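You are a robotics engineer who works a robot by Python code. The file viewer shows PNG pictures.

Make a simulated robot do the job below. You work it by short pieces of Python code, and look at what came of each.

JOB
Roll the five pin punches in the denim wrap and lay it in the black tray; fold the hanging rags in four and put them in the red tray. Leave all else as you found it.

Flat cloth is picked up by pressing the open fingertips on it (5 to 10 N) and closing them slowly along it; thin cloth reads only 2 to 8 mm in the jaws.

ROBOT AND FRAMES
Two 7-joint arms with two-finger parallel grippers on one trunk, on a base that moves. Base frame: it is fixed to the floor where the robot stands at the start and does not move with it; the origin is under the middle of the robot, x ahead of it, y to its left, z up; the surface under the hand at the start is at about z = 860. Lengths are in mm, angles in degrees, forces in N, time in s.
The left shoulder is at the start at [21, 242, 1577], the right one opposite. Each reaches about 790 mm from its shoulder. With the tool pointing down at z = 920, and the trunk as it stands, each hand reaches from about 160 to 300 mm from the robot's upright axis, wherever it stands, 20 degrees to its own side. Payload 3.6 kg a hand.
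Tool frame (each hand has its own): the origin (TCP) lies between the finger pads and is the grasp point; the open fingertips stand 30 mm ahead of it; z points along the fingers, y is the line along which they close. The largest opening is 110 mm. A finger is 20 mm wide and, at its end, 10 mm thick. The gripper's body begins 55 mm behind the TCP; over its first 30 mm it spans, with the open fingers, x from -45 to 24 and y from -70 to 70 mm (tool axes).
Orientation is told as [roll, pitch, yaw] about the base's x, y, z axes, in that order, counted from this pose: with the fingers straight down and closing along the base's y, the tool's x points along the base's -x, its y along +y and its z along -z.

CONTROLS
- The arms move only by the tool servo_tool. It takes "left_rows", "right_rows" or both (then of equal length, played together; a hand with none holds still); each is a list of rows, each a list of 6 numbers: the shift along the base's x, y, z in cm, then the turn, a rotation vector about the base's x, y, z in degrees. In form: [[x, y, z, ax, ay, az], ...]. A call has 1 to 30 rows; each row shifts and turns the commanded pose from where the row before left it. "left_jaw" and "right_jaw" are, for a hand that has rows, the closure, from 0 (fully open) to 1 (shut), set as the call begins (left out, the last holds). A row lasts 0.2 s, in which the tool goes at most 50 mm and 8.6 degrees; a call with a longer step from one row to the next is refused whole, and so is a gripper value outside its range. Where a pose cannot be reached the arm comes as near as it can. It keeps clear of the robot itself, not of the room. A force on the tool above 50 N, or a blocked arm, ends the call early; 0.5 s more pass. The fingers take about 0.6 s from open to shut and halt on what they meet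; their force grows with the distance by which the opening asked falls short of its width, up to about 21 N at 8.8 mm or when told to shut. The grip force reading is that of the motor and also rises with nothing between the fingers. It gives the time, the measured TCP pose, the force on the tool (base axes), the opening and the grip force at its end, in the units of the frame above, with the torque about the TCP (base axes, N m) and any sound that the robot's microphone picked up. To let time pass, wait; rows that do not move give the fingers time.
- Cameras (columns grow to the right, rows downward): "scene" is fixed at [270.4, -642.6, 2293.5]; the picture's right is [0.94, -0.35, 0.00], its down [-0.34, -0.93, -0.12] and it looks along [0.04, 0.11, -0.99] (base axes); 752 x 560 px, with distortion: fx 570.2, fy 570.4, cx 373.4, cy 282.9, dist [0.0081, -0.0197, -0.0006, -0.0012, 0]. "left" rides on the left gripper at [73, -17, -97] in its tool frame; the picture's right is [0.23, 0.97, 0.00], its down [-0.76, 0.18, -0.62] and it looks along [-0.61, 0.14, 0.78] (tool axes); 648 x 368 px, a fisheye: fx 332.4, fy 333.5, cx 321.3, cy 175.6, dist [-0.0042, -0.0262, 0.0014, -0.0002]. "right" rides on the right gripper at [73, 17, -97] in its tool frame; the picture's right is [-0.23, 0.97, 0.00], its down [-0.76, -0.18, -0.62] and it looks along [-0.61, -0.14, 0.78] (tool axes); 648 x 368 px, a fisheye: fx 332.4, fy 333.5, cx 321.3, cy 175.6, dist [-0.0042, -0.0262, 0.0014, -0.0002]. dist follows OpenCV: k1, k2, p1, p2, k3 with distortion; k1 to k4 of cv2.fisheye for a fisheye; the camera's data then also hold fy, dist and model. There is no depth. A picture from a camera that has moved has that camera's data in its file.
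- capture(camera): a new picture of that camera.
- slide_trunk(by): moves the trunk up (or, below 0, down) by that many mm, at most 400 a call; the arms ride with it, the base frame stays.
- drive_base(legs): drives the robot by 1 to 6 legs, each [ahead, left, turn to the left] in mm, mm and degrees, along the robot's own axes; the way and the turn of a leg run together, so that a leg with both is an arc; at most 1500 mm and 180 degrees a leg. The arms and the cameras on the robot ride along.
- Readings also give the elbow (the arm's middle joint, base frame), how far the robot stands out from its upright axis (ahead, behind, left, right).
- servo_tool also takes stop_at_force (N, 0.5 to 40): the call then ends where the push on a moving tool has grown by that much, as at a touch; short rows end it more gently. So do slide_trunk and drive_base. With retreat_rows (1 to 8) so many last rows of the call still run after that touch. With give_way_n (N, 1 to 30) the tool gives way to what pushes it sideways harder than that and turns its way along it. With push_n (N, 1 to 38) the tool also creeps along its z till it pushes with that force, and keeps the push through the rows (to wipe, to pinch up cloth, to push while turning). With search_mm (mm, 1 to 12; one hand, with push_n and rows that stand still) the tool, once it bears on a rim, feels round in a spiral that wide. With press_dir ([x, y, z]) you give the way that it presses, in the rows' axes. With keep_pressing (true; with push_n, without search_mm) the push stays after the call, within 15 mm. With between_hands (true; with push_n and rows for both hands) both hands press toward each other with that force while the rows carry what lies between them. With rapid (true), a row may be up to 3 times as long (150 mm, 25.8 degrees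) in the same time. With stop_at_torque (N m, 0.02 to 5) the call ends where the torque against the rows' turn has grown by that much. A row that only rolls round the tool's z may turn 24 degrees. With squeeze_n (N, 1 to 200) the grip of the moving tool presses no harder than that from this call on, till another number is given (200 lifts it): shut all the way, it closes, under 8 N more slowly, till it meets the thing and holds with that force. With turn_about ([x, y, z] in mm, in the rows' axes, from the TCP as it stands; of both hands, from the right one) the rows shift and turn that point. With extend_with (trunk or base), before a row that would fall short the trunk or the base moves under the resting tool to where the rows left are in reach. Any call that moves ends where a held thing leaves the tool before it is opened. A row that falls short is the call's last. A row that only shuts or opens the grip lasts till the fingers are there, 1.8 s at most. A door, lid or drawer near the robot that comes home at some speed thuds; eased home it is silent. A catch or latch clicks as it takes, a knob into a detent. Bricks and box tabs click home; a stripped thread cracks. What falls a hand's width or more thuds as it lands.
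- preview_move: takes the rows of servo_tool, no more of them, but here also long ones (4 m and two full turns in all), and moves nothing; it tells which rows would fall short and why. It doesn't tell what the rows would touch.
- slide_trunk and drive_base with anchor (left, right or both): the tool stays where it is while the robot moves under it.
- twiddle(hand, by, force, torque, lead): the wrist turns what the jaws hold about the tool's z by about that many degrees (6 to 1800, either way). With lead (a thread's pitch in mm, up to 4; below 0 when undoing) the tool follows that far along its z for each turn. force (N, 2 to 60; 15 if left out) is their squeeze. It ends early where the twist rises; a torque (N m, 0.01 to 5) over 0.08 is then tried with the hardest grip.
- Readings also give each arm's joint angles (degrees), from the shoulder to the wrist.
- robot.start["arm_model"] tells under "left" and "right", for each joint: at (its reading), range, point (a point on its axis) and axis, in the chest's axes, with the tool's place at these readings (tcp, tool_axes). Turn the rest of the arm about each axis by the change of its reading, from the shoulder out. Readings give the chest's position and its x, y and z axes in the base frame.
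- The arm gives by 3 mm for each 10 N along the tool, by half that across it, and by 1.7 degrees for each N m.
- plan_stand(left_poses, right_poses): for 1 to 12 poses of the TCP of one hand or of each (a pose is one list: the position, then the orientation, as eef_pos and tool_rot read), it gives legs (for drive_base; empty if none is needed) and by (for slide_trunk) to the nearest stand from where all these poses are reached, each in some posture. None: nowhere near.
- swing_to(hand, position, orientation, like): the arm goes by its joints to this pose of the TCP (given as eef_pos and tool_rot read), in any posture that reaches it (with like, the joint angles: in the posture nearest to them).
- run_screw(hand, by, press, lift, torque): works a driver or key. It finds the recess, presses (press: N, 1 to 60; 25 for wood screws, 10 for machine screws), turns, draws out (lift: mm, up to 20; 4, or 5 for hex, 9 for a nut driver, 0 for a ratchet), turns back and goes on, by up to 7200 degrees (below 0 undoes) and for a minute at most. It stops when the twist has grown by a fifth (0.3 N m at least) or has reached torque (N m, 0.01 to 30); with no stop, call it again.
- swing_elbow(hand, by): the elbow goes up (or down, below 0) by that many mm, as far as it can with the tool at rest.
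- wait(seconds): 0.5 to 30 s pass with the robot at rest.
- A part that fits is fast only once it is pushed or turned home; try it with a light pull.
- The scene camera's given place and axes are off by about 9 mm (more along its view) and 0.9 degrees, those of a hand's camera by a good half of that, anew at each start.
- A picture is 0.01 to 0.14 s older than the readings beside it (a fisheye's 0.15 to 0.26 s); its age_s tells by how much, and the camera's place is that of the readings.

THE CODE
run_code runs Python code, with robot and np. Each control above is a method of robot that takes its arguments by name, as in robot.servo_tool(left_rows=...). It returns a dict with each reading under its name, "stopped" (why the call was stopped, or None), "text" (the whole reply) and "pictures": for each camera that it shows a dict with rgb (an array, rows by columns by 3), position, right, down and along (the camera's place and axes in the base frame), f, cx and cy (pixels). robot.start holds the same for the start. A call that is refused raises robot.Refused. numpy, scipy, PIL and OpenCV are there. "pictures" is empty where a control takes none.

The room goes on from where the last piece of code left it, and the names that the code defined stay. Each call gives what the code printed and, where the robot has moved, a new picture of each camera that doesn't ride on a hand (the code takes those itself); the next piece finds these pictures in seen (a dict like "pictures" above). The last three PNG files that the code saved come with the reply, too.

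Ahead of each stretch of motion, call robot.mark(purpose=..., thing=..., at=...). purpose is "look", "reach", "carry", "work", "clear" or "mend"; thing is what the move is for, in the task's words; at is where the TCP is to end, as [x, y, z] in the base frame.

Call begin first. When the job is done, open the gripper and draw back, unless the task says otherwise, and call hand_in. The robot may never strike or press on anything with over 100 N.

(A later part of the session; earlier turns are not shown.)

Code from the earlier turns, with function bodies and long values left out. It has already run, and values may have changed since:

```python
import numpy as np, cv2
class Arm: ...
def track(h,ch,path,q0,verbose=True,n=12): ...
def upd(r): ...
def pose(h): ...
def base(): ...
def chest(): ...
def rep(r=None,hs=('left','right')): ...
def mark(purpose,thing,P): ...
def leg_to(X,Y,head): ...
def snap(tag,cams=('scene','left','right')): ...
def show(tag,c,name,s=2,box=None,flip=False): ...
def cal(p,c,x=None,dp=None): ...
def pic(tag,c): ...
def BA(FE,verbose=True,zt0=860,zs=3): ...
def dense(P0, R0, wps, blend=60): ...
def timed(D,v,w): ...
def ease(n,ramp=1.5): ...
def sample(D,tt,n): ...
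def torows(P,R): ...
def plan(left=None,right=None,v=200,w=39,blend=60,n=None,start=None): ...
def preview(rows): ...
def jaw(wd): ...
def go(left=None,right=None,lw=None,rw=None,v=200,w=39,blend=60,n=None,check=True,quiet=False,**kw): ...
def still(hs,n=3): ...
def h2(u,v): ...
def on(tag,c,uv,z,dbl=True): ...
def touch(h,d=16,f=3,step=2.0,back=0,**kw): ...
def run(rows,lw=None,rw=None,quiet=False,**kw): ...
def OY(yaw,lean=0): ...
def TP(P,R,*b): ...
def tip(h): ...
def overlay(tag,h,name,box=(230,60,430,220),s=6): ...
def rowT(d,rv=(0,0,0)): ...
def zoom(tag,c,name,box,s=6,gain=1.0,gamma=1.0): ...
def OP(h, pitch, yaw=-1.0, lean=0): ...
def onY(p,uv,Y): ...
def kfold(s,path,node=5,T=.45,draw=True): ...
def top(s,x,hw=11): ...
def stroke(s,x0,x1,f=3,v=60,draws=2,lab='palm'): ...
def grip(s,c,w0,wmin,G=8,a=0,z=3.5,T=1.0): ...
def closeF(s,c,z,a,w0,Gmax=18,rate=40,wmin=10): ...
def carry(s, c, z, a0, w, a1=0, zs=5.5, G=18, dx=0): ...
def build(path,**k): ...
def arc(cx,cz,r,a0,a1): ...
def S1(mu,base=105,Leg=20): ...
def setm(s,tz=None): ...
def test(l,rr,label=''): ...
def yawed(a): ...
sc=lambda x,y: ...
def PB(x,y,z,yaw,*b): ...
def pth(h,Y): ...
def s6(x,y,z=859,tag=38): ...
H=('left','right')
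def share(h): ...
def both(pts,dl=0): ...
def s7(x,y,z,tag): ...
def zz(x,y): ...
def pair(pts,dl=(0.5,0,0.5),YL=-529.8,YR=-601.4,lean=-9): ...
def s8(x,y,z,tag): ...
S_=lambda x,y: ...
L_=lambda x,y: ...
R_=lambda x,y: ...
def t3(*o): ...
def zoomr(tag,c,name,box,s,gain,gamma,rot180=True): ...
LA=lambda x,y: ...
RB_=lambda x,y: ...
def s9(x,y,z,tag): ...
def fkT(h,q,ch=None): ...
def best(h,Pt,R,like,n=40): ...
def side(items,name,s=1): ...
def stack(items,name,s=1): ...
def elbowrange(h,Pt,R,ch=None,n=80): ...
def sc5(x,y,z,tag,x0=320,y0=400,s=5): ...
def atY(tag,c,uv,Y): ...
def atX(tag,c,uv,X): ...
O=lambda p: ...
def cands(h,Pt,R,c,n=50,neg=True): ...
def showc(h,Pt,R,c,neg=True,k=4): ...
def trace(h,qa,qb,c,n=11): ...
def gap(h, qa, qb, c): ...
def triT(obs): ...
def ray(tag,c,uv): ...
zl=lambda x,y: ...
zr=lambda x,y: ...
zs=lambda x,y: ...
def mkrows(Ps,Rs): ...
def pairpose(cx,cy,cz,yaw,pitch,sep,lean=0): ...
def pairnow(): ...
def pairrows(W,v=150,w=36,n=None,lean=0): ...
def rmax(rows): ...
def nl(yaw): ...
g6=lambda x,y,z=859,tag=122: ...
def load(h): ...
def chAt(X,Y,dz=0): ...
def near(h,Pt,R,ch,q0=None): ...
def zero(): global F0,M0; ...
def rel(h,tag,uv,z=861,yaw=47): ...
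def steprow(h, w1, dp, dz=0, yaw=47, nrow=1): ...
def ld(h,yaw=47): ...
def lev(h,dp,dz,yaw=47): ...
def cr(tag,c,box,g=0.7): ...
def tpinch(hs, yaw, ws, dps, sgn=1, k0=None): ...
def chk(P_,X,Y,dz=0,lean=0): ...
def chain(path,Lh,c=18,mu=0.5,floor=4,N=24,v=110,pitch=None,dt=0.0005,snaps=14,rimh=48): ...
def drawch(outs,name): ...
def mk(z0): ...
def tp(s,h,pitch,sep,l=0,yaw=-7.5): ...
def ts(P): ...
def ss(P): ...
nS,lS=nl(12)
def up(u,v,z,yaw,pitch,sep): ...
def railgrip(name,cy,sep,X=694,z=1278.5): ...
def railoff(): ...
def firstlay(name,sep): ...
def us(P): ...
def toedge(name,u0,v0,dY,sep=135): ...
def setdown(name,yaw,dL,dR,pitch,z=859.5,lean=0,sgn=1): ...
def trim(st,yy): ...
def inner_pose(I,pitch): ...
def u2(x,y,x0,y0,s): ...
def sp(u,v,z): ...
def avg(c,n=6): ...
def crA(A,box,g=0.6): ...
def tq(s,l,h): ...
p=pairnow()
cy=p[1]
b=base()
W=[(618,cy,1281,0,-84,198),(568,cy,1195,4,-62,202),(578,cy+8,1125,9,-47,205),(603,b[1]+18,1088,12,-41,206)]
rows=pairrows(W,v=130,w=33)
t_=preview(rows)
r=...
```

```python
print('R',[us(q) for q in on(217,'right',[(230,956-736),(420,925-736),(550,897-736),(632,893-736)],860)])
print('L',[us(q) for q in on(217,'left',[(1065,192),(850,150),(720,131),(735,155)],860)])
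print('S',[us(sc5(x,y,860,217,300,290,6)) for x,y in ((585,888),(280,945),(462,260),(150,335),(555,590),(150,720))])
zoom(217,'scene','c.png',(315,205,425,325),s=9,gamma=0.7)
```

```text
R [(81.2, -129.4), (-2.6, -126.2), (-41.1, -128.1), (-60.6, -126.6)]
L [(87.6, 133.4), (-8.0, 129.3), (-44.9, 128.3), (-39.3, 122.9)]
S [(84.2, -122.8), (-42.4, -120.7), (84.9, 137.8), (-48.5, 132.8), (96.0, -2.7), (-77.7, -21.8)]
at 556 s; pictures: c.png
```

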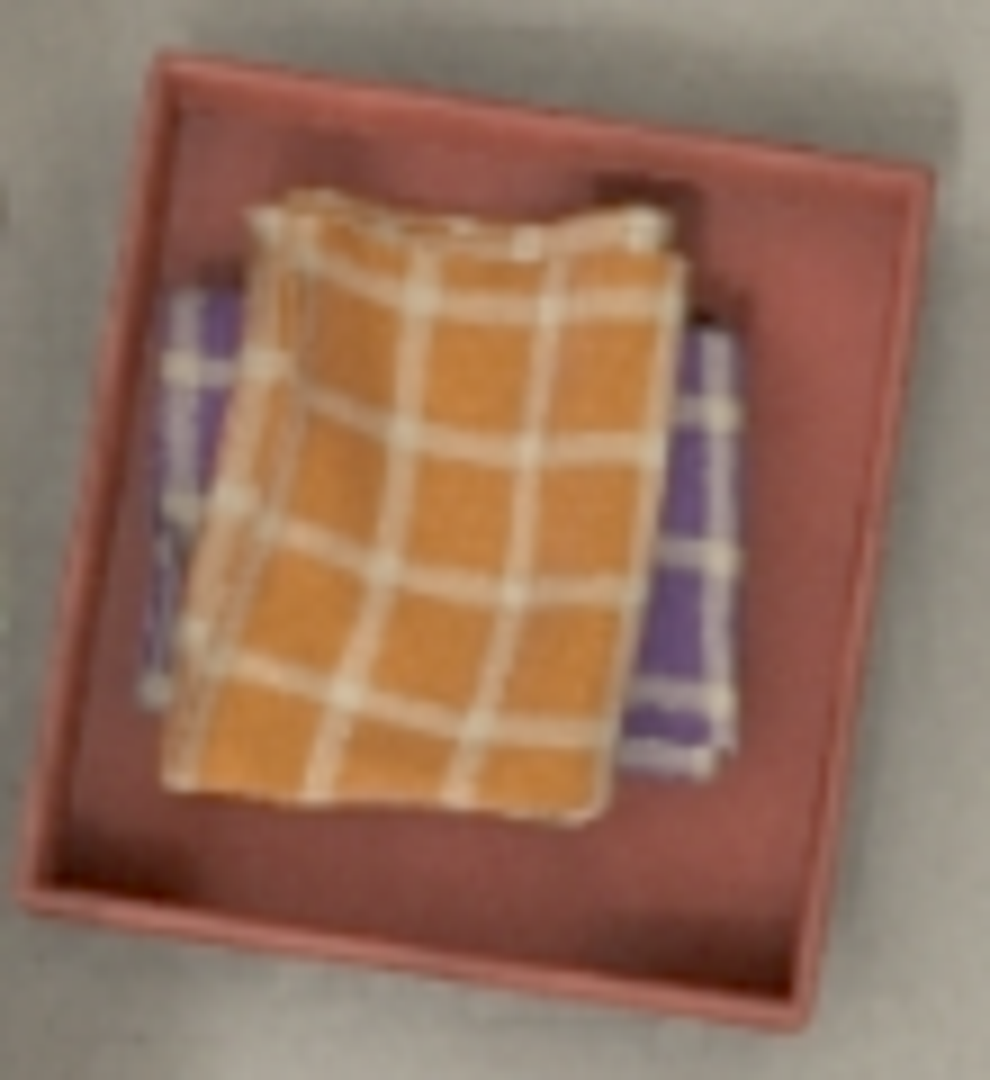

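```python
toedge('teal rag',0,-109,88,sep=126)
snap(218); stack([pic(218,'left')['rgb'],pic(218,'right')['rgb']],'a.png',2)
```

```text
17 {'left': (17, 25, np.float64(8.5)), 'right': (17, 22, np.float64(8.5))} every row is in reach
NOTE ['stops so far: 1']
left: P[ 509.5 -723.2  931.2] z[-0.01, 0.04, -1.0] y[0.2, -0.98, -0.05] w=42.6 gf=0.1 F[-0.   0.3  0.2] q[64, 1, -82, 66, 93, -105, -71] el[364, -486, 1163]
right: P[ 387.2 -748.9  932.6] z[-0.01, 0.04, -1.0] y[-0.2, 0.98, 0.04] w=41.9 gf=0.1 F[0.1 0.3 0. ] q[75, 21, -106, 108, 91, -86, 106] el[374, -1033, 1211]
t 561.4 base [  47.5 -707.2    0.5] chest [  71.  -703.8 1314. ]
[ 448.1 -734.8  901.9  -78.1    2.5  125. ]
at 561 s; pictures: scene, a.png
```

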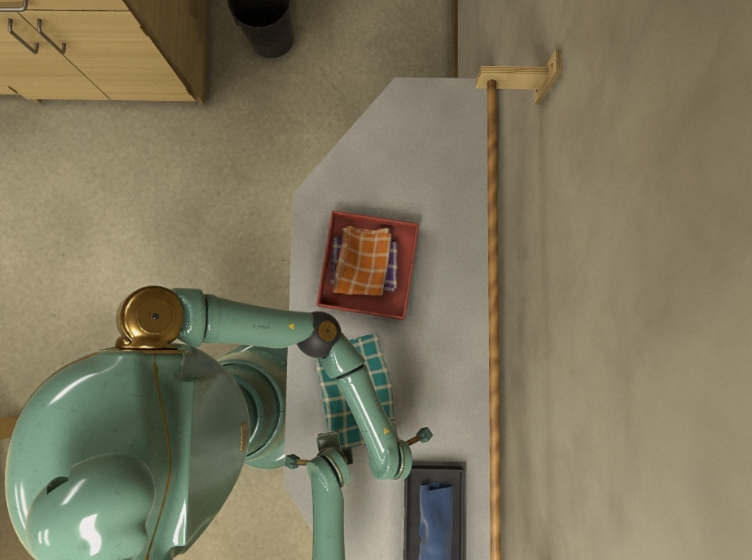

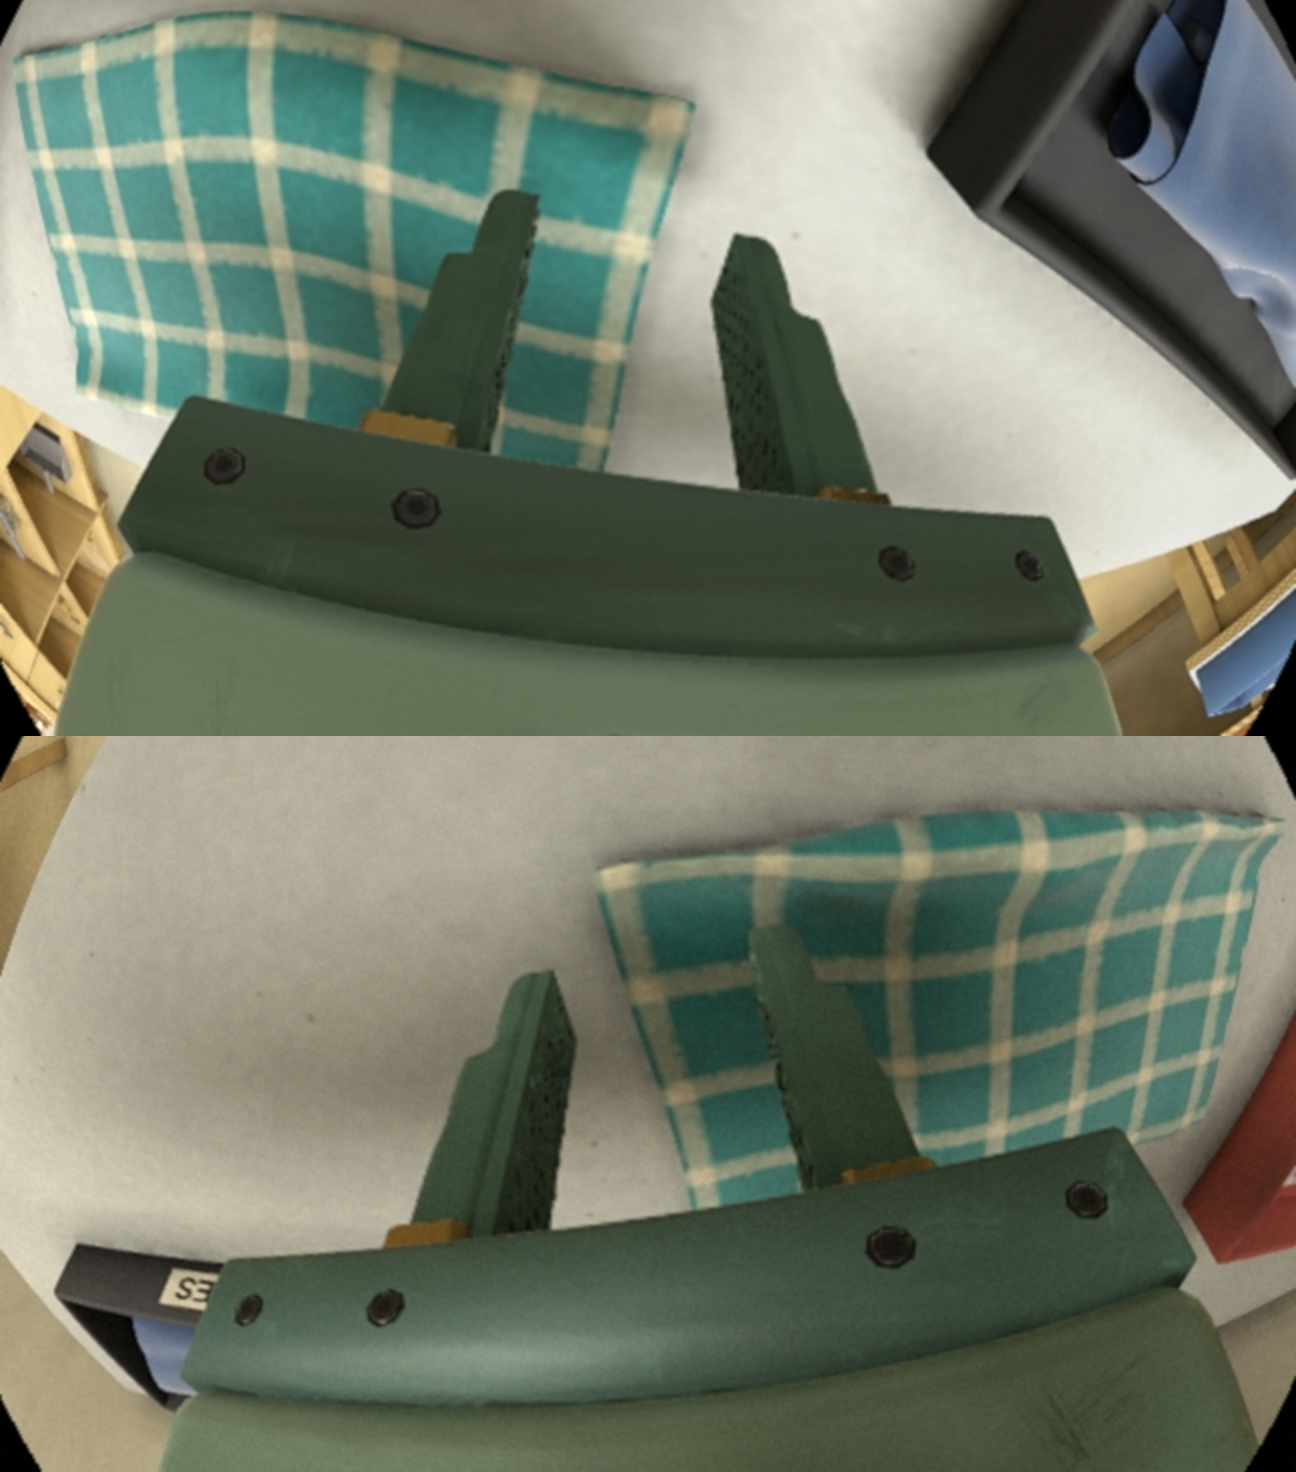

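```python
rel('left',218,[(694,103),(672,180),(640,300),(606,465),(530,70)],860,-78)
rel('right',218,[(597,872-736),(620,960-736),(650,1060-736),(692,1205-736),(770,848-736)],860,-78)
print([us(q) for q in on(218,'left',[(15,57),(50,230),(78,388)],860)],[us(q) for q in on(218,'right',[(1283,820-736),(1236,990-736),(1203,1118-736)],860)])
print(us(tip('left')),us(tip('right')))
side([cr(218,'left',(290,20,380,150)),cr(218,'right',(270,40,360,170))],'a.png',7)
```

```text
left (694, 103) [ 529.6 -731.3  860. ] n 13.4 l 18.0
left (672, 180) [ 506.4 -735.8  860. ] n 13.0 l -5.6
left (640, 300) [ 465.2 -744.5  860. ] n 13.0 l -47.7
left (606, 465) [ 388.8 -764.3  860. ] n 16.5 l -126.6
left (530, 70) [ 520.2 -687.8  860. ] n -31.1 l 17.9
right (597, 136) [ 373.  -762.5  860. ] n 11.6 l -16.7
right (620, 224) [ 399.9 -757.4  860. ] n 12.2 l 10.6
right (650, 324) [ 435.2 -749.4  860. ] n 11.7 l 46.8
right (692, 469) [ 503.4 -734.4  860. ] n 11.2 l 116.7
right (770, 112) [ 367.  -716.2  860. ] n -35.0 l -13.0
[(77.4, 137.2), (-2.7, 129.3), (-101.3, 150.2)] [(-71.2, 146.4), (7.3, 128.5), (82.4, 133.5)]
(62.2, -112.3) (-62.7, -112.1)
at 561 s; pictures: a.png
```

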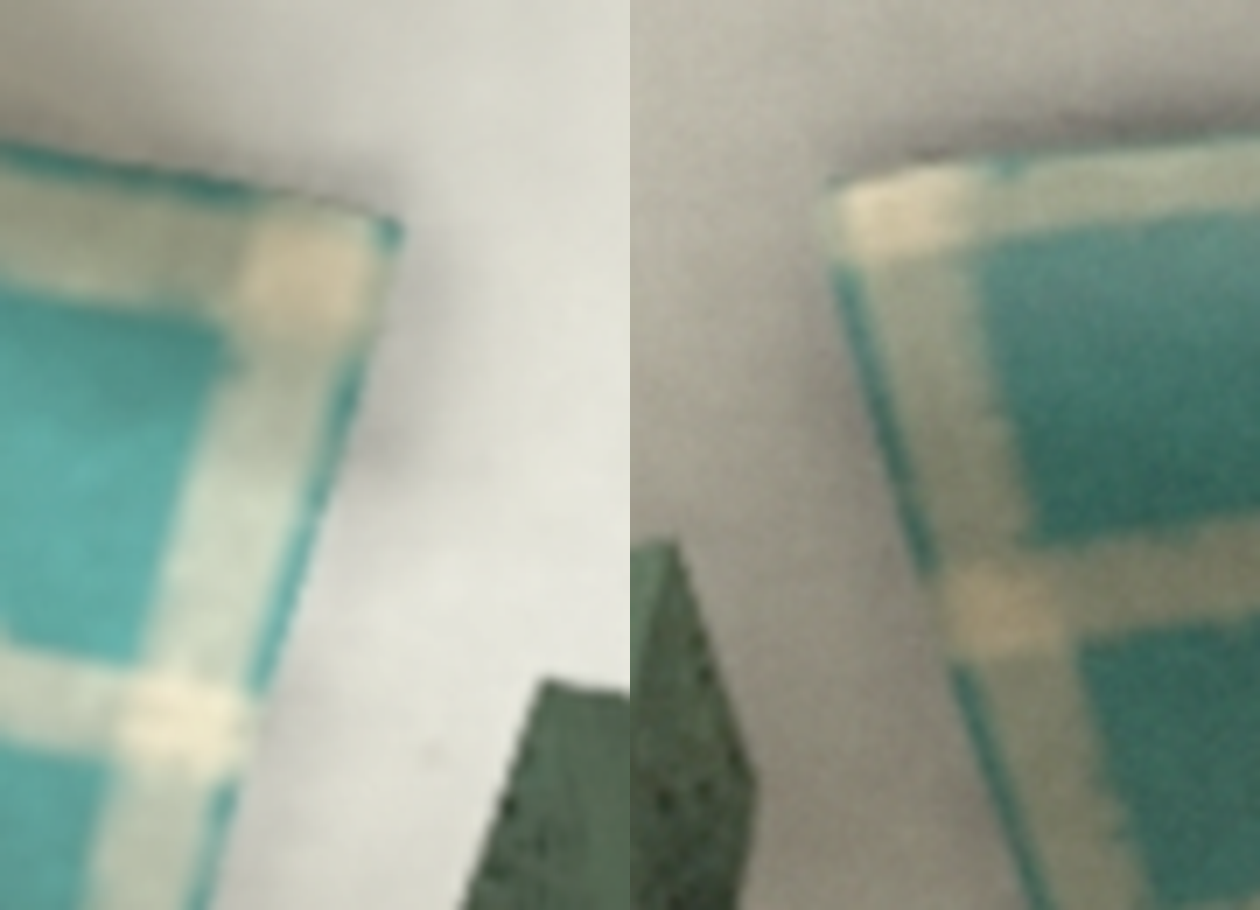

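```python
st=setdown('teal rag',-78,(-5.5,-1),(-6.5,2),3.0)
mark('work','teal rag',(tip('left')+tip('right'))/2+[0,0,30])
st=trim(st,-78)
snap(219); stack([cr(219,'left',(200,25,440,250)),cr(219,'right',(200,45,440,250))],'a.png',4)
```

```text
NOTE ['stops so far: 1']
left t 563.0 w 42.2 gf 0.4 Fn,l,z 0.3 0.2 2.2 centre n -37.2 l -13.6 z 860.0 pitch 3.1
right t 563.0 w 41.9 gf 0.0 Fn,l,z 0.6 -0.1 3.0 centre n 19.4 l -1.9 z 860.2 pitch 2.9
NOTE ['stops so far: 1']
left t 563.5 w 42.2 gf 0.1 Fn,l,z -0.6 -1.3 7.1 centre n 18.0 l 0.5 z 860.2 pitch 3.5
right t 563.5 w 41.9 gf 0.9 Fn,l,z 0.9 -0.2 4.6 centre n 24.9 l -5.3 z 860.1 pitch 2.7
at 564 s; pictures: scene, a.png
```

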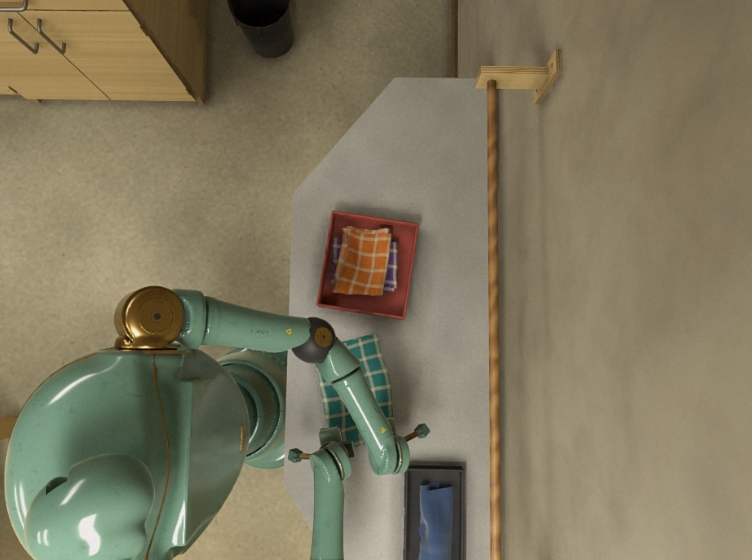

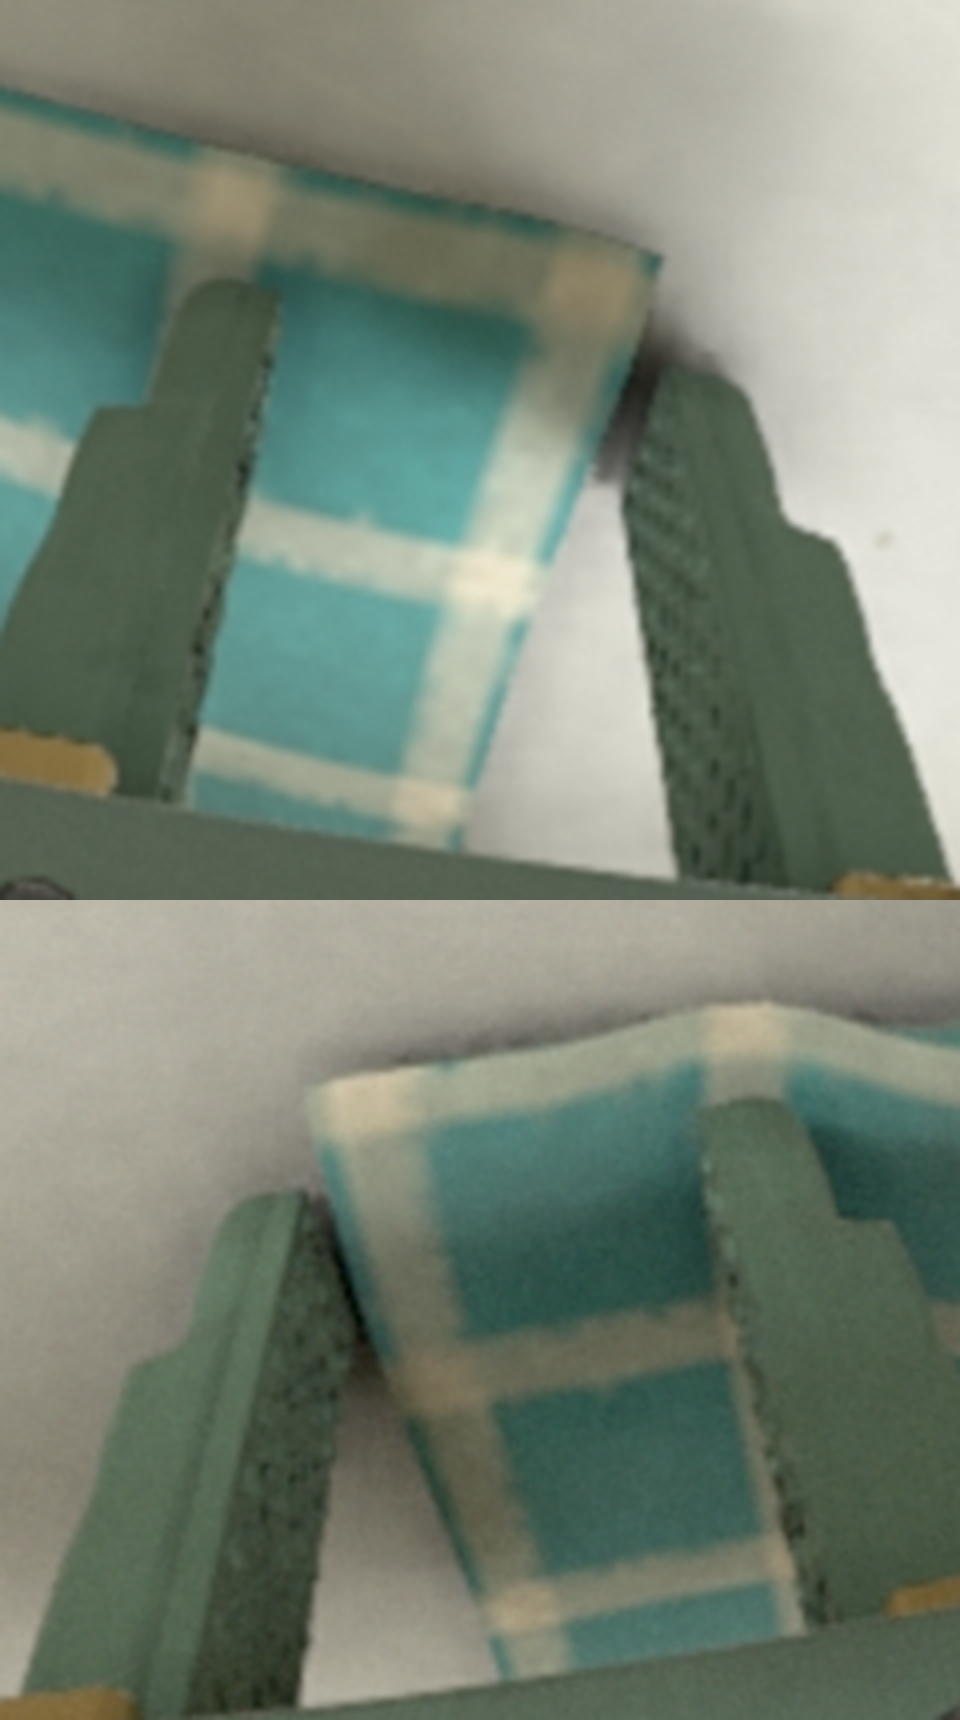

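```python
st2=trim({'right':st['right']},-78)
tpinch(list(H),-78,(31,21,12,0),(0.8,1.3,2.0,0),1,k0=220)
stack([np.hstack([np.array(cr(k,'left',(220,40,420,220))) for k in (220,221,222,223)]),np.hstack([np.array(cr(k,'right',(220,40,420,220))) for k in (220,221,222,223)])],'a.png',2.2)
```

```text
NOTE ['stops so far: 1']
right t 564.1 w 41.9 gf 0.3 Fn,l,z 0.2 -0.3 4.5 centre n -2.0 l -2.9 z 859.8 pitch 2.1
left t 564.1 w 42.2 gf 0.1 Fn,l,z -0.6 -0.5 6.5 centre n 22.0 l -9.0 z 860.2 pitch 3.4
right t 564.1 w 41.9 gf 0.3 Fn,l,z 0.2 -0.3 4.5 centre n -2.0 l -2.9 z 859.8 pitch 2.1
NOTE ['stops so far: 1']
left t 564.9 w 31.7 gf 1.1 Fn,l,z 3.7 0.2 5.1 centre n -4.8 l 3.2 z 859.8 pitch 3.5
right t 564.9 w 32.0 gf 2.7 Fn,l,z 6.0 -1.9 8.6 centre n 12.2 l -0.2 z 859.8 pitch 2.5
NOTE ['stops so far: 1']
left t 565.7 w 20.1 gf 1.3 Fn,l,z 3.8 1.1 5.5 centre n -4.0 l 1.5 z 860.0 pitch 5.6
right t 565.7 w 21.8 gf 3.2 Fn,l,z 5.9 -1.0 8.7 centre n 18.5 l -9.5 z 859.8 pitch 3.7
NOTE ['stops so far: 1']
left t 566.4 w 11.2 gf 2.6 Fn,l,z 4.9 -0.7 7.5 centre n 0.1 l 0.1 z 860.3 pitch 7.9
right t 566.4 w 12.2 gf 1.3 Fn,l,z 1.4 -0.8 5.0 centre n 9.8 l -5.0 z 859.9 pitch 5.2
NOTE ['stops so far: 1']
left t 567.2 w 4.0 gf 21.4 Fn,l,z 1.3 -1.4 6.0 centre n -23.4 l 12.1 z 860.3 pitch 8.2
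right t 567.2 w 4.6 gf 21.2 Fn,l,z 0.7 0.7 3.6 centre n -10.6 l 6.7 z 860.2 pitch 5.4
at 567 s; pictures: scene, a.png
```

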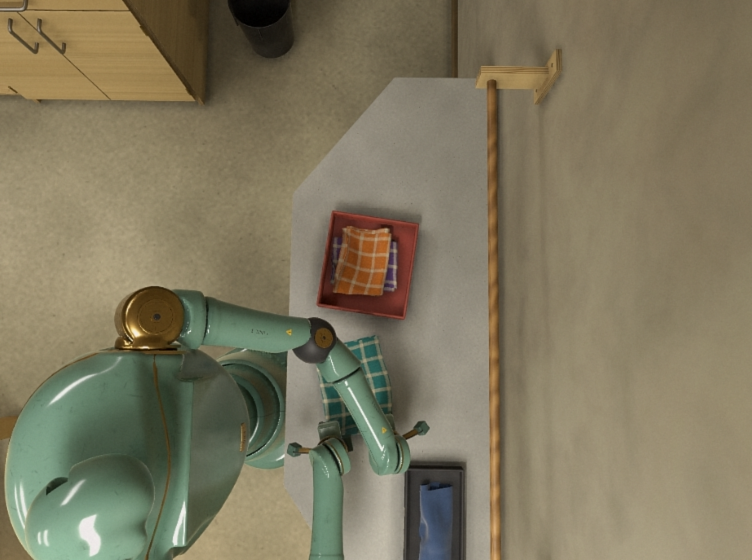

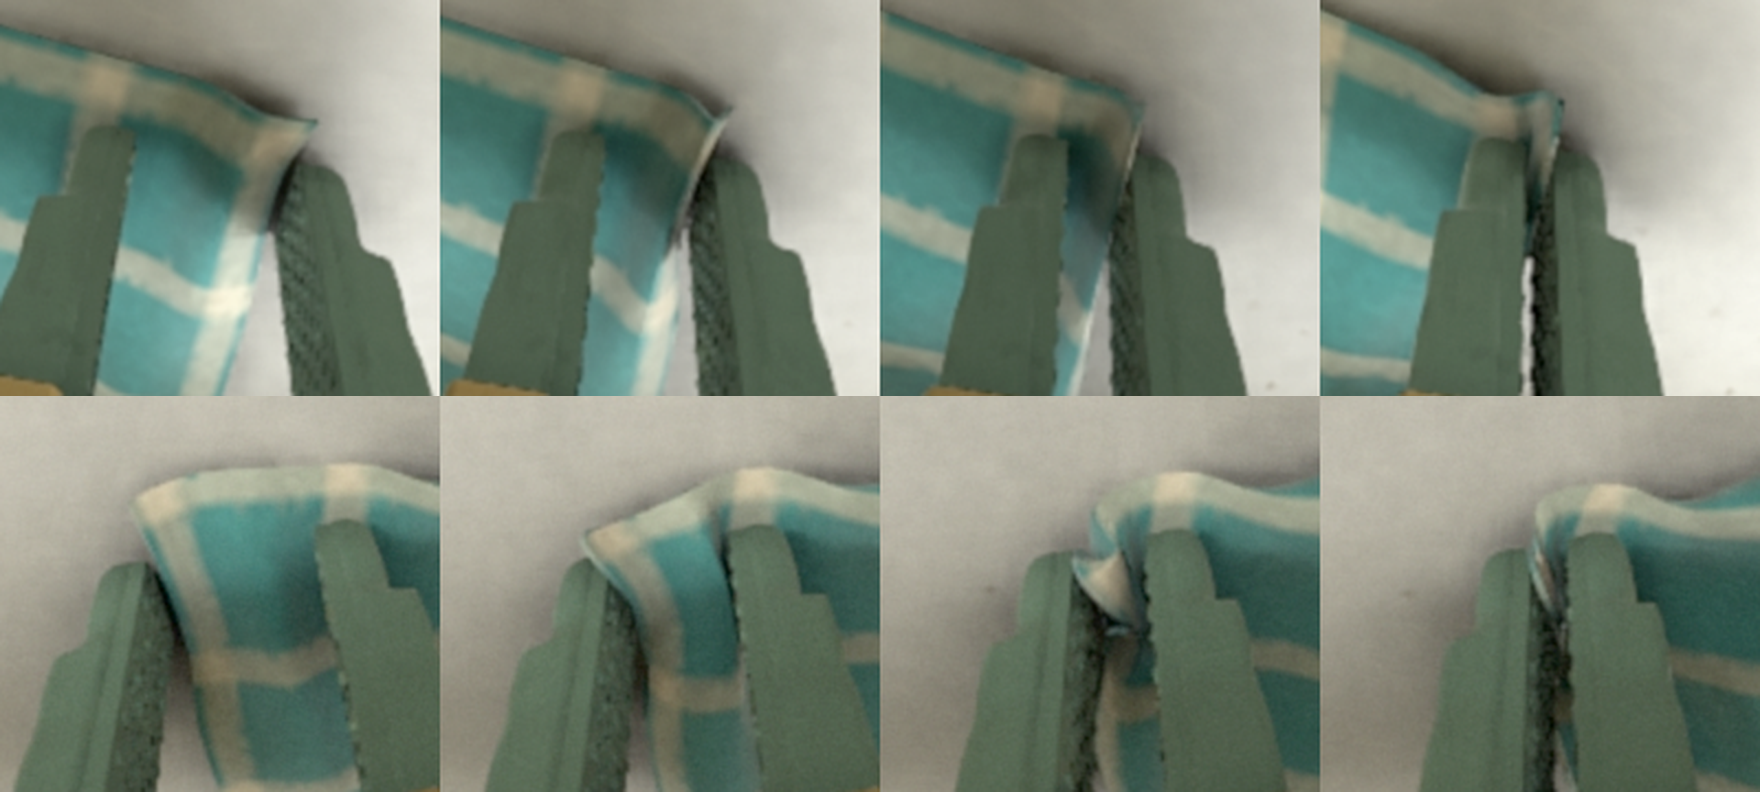

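```python
p=pairnow(); u_,v_=us(p[:3]); sep=p[5]; print(p.round(1),u_,v_)
mark('work','teal rag',np.array(up(u_,102,905,0,0,0)[:3]))
W=[up(u_,v_+1,868,-78,5,sep),up(u_,v_+10,898,-78,2,sep),up(u_,v_+37,934,-78,-3,sep)]
rows=pairrows(W,v=70,w=25); t_=preview(rows); print(rmax(rows),t_)
if 'every row' in t_:
    r=run(rows,lw=0,rw=0); snap(224); stack([pic(224,'left')['rgb'],pic(224,'right')['rgb']],'a.png',2)
```

```text
[ 443.4 -711.3  860.3  -79.4    6.8  121.2] 0.0 -88.2
{'left': (8, 13, np.float64(2.0)), 'right': (8, 13, np.float64(1.4))} every row is in reach
NOTE ['stops so far: 1']
left: P[ 494.1 -659.7  961.2] z[0.01, -0.04, -1.0] y[0.21, -0.98, 0.05] w=4.0 gf=21.0 F[-1.3 -0.9  0.2] q[63, 18, -79, 88, 96, -106, -67] el[358, -395, 1165]
right: P[ 375.3 -685.1  962.2] z[0.01, -0.05, -1.0] y[-0.2, 0.98, -0.05] w=4.0 gf=20.8 F[ 1.5  0.6 -0.2] q[80, 6, -107, 102, 101, -94, 116] el[393, -952, 1233]
t 569.3 base [  47.4 -707.3    0.5] chest [  71.  -704.3 1313.9]
at 569 s; pictures: scene, a.png
```

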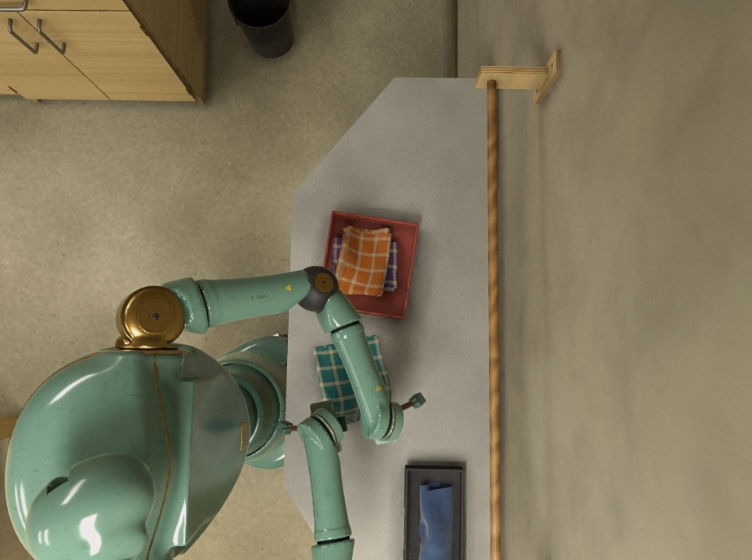

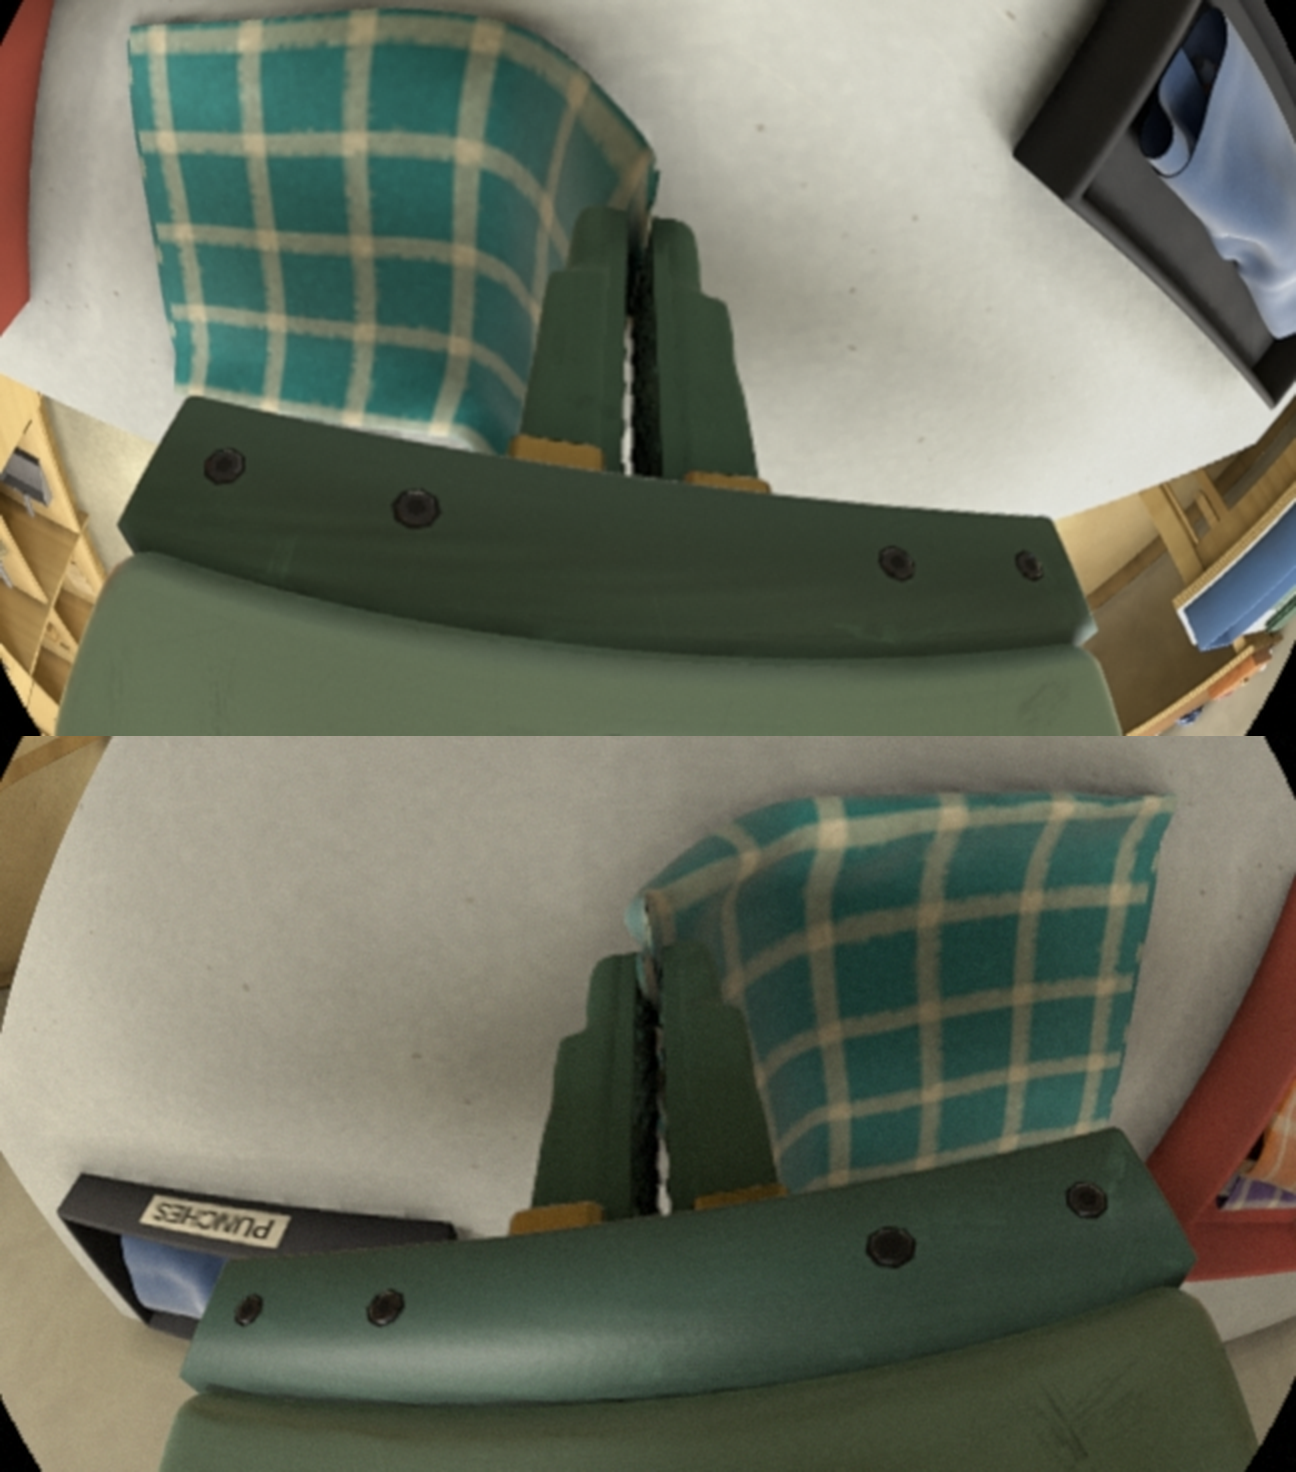

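```python
b=base(); tgt=np.array([b[0],b[1],0])+104*lS
r=upd(robot.drive_base(legs=[leg_to(tgt[0],tgt[1],0)])); p=pairnow(); print(p.round(1),us(p[:3]),base(),r['stopped'])
snap(225); stack([pic(225,'left')['rgb'],pic(225,'right')['rgb']],'a.png',2)
```

```text
[ 414.2 -573.3  931.6  -78.5   -2.8  122.2] (0.2, 52.8) (np.float64(25.56828526704286), np.float64(-600.4165577234718), -0.3000000000000007) None
at 571 s; pictures: scene, a.png
```

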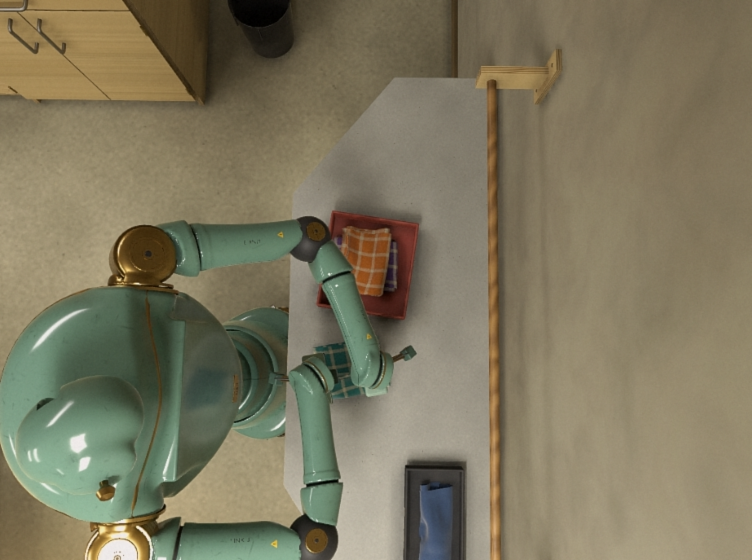

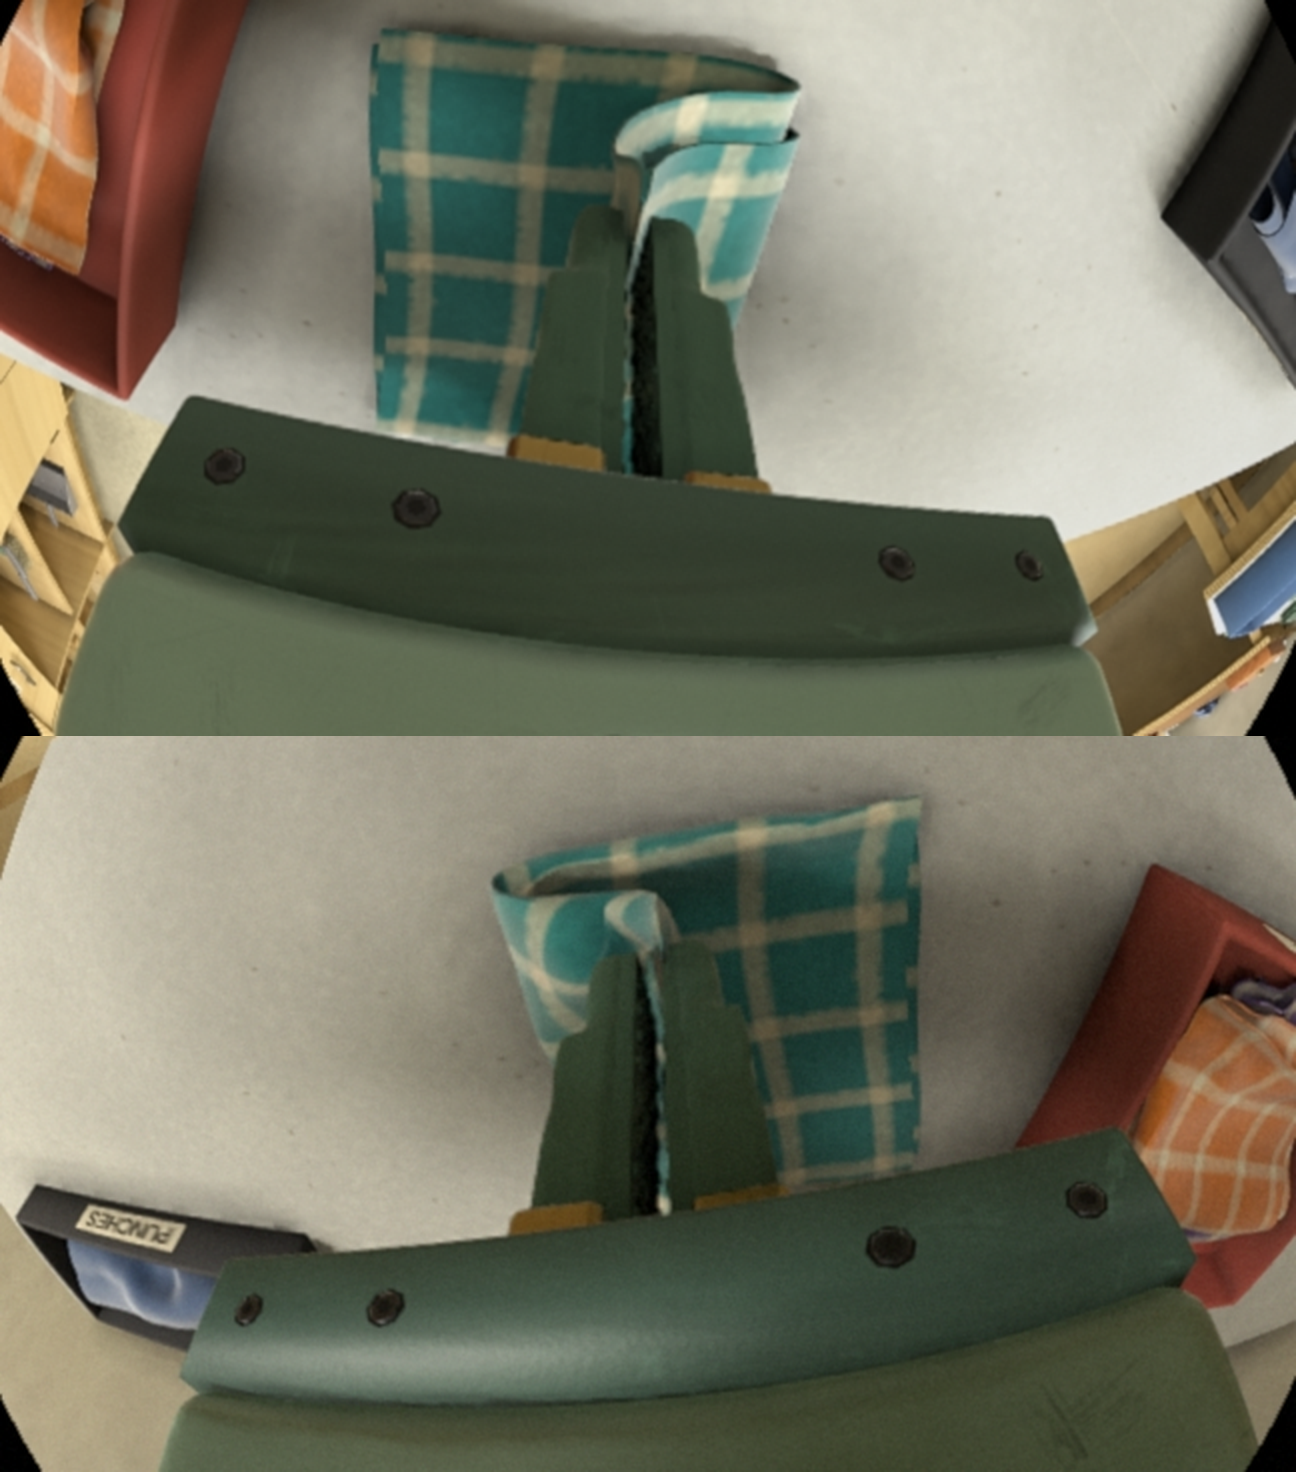

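```python
for h,uv in (('left',[(382,30),(371,200),(378,418)]),('right',[(921,797-736),(921,1000-736),(917,1165-736)])):
    print(h,[us(p) for p in on(225,h,uv,860)])
W=[up(0,81,905,-78,-11,121),up(0,99,875,-78,-20,121)]
rows=pairrows(W,v=80,w=25); t_=preview(rows); print(rmax(rows),t_)
if 'every row' in t_:
    r=run(rows); print(pairnow().round(1),us(pairnow()[:3]))
    snap(226); stack([pic(226,'left')['rgb'],pic(226,'right')['rgb']],'a.png',2)
```

```text
left [(79.5, 129.7), (18.7, 131.1), (-89.7, 132.2)]
right [(-74.6, 135.8), (-0.1, 132.5), (85.1, 132.9)]
{'left': (6, 17, np.float64(4.0)), 'right': (6, 17, np.float64(4.0))} every row is in reach
NOTE ['stops so far: 1']
left: P[ 461.8 -506.3  903.4] z[0.07, -0.33, -0.94] y[0.19, -0.92, 0.34] w=4.0 gf=21.0 F[-1.2  0.1  0.4] q[48, 33, -70, 95, 82, -80, -90] el[274, -215, 1122]
right: P[ 343.4 -532.1  903.8] z[0.07, -0.33, -0.94] y[-0.19, 0.92, -0.34] w=3.6 gf=20.3 F[0.7 0.5 0.3] q[74, -17, -117, 75, 108, -104, 119] el[340, -730, 1207]
t 572.6 base [  25.5 -600.5   -0.3] chest [  50.2 -600.4 1313.8]
[ 404.7 -529.2  875.4  -77.7  -19.8  121.3] (0.1, 98.0)
at 573 s; pictures: scene, a.png
```

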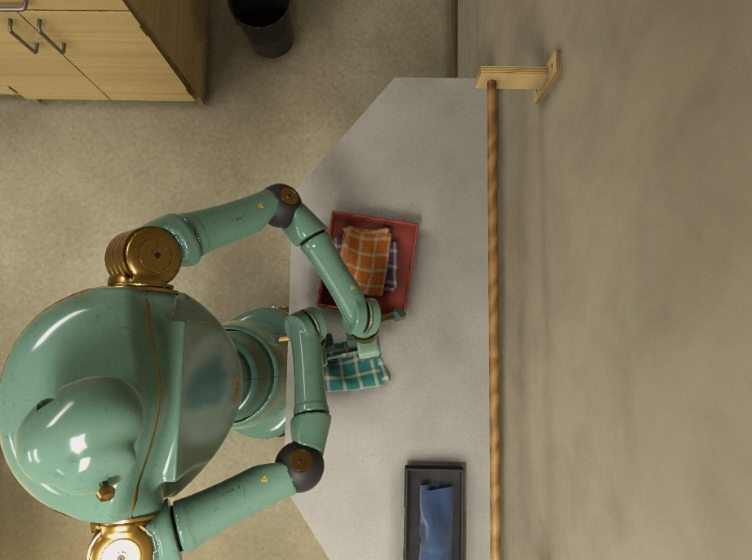

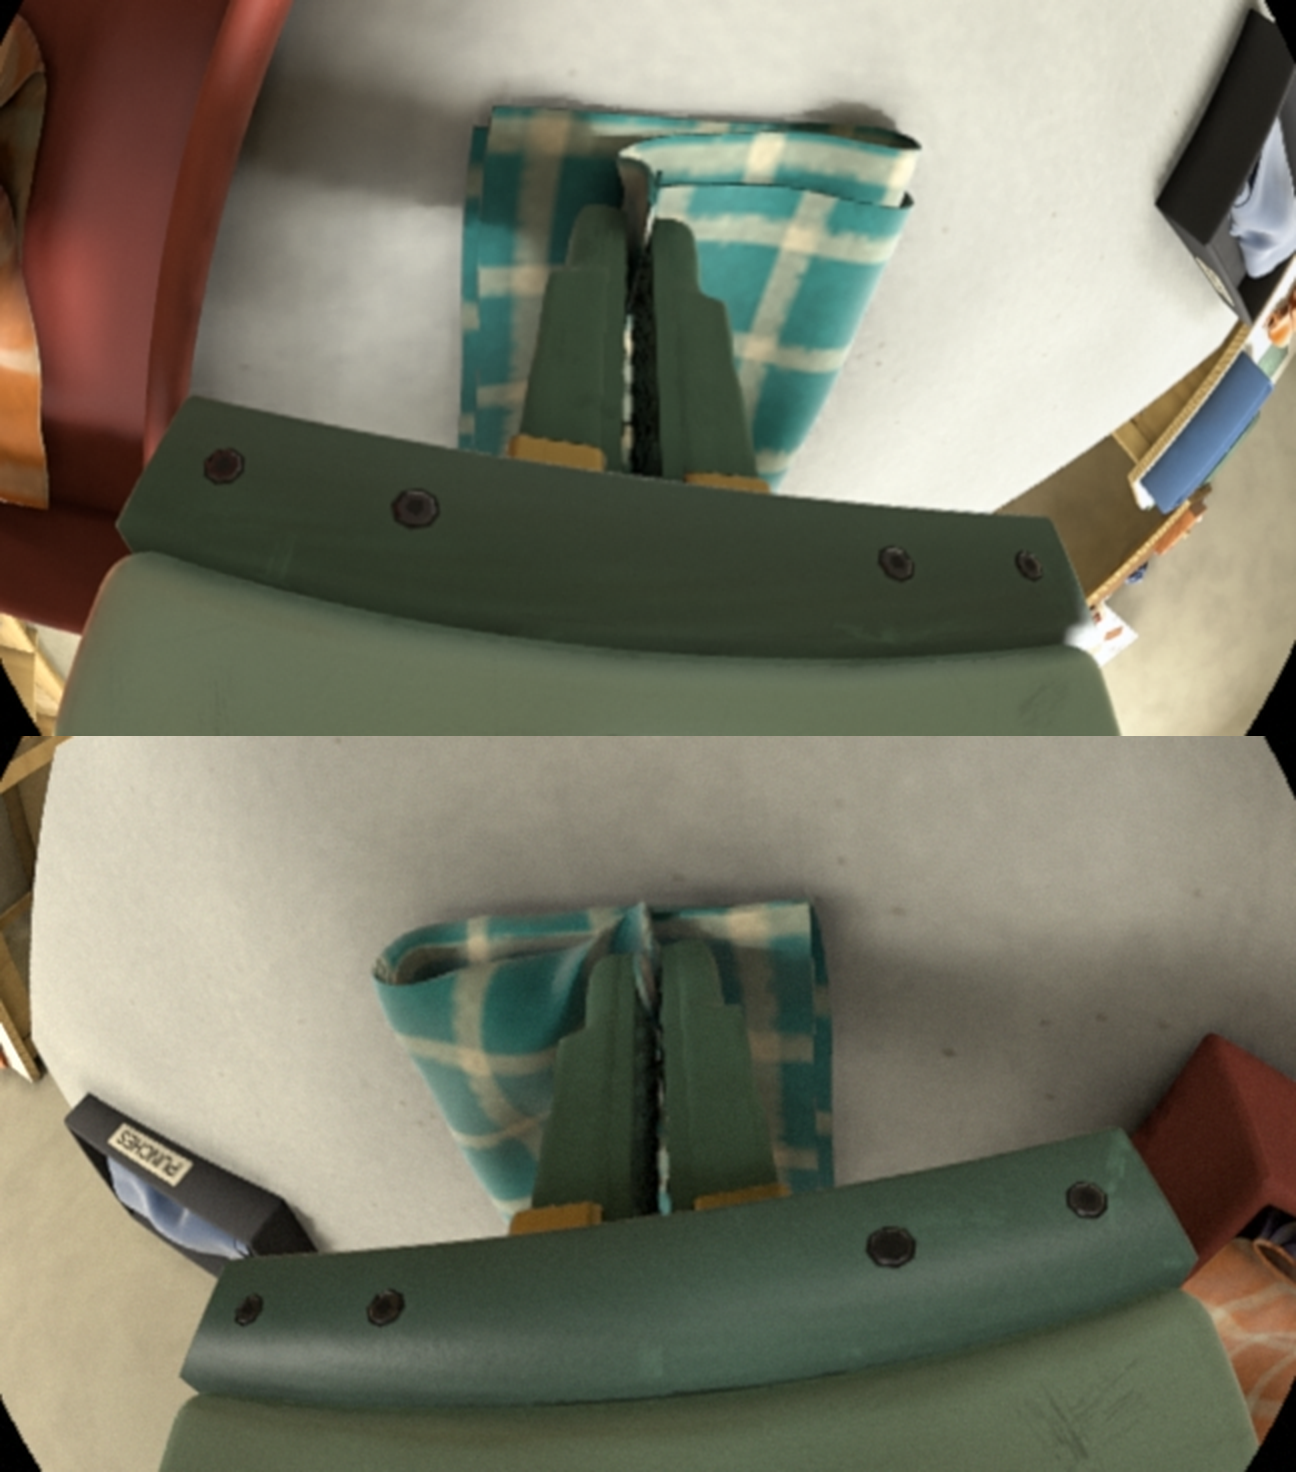

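```python
for h,uv,z in (('left',[(493,106),(473,128),(463,290),(459,445)],860),('right',[(812,902-736),(830,1020-736),(833,1180-736)],860),('left',[(921,148),(913,203),(848,350),(783,480)],868),('right',[(373,975-736),(432,1100-736),(503,1215-736)],868)):
    print(h,z,[us(p) for p in on(226,h,uv,z)])
side([cr(226,'left',(280,50,370,170),0.6),cr(226,'right',(280,60,370,180),0.6)],'a.png',8)
```

```text
left 860 [(80.4, 127.3), (75.2, 131.1), (32.1, 129.8), (-25.8, 128.5)]
right 860 [(-73.9, 130.1), (-43.4, 131.5), (12.3, 129.9)]
left 868 [(85.6, 11.1), (67.8, 4.6), (10.1, 2.1), (-59.7, -0.6)]
right 868 [(-65.1, 2.8), (-15.7, 1.5), (42.4, 5.8)]
at 573 s; pictures: a.png
```

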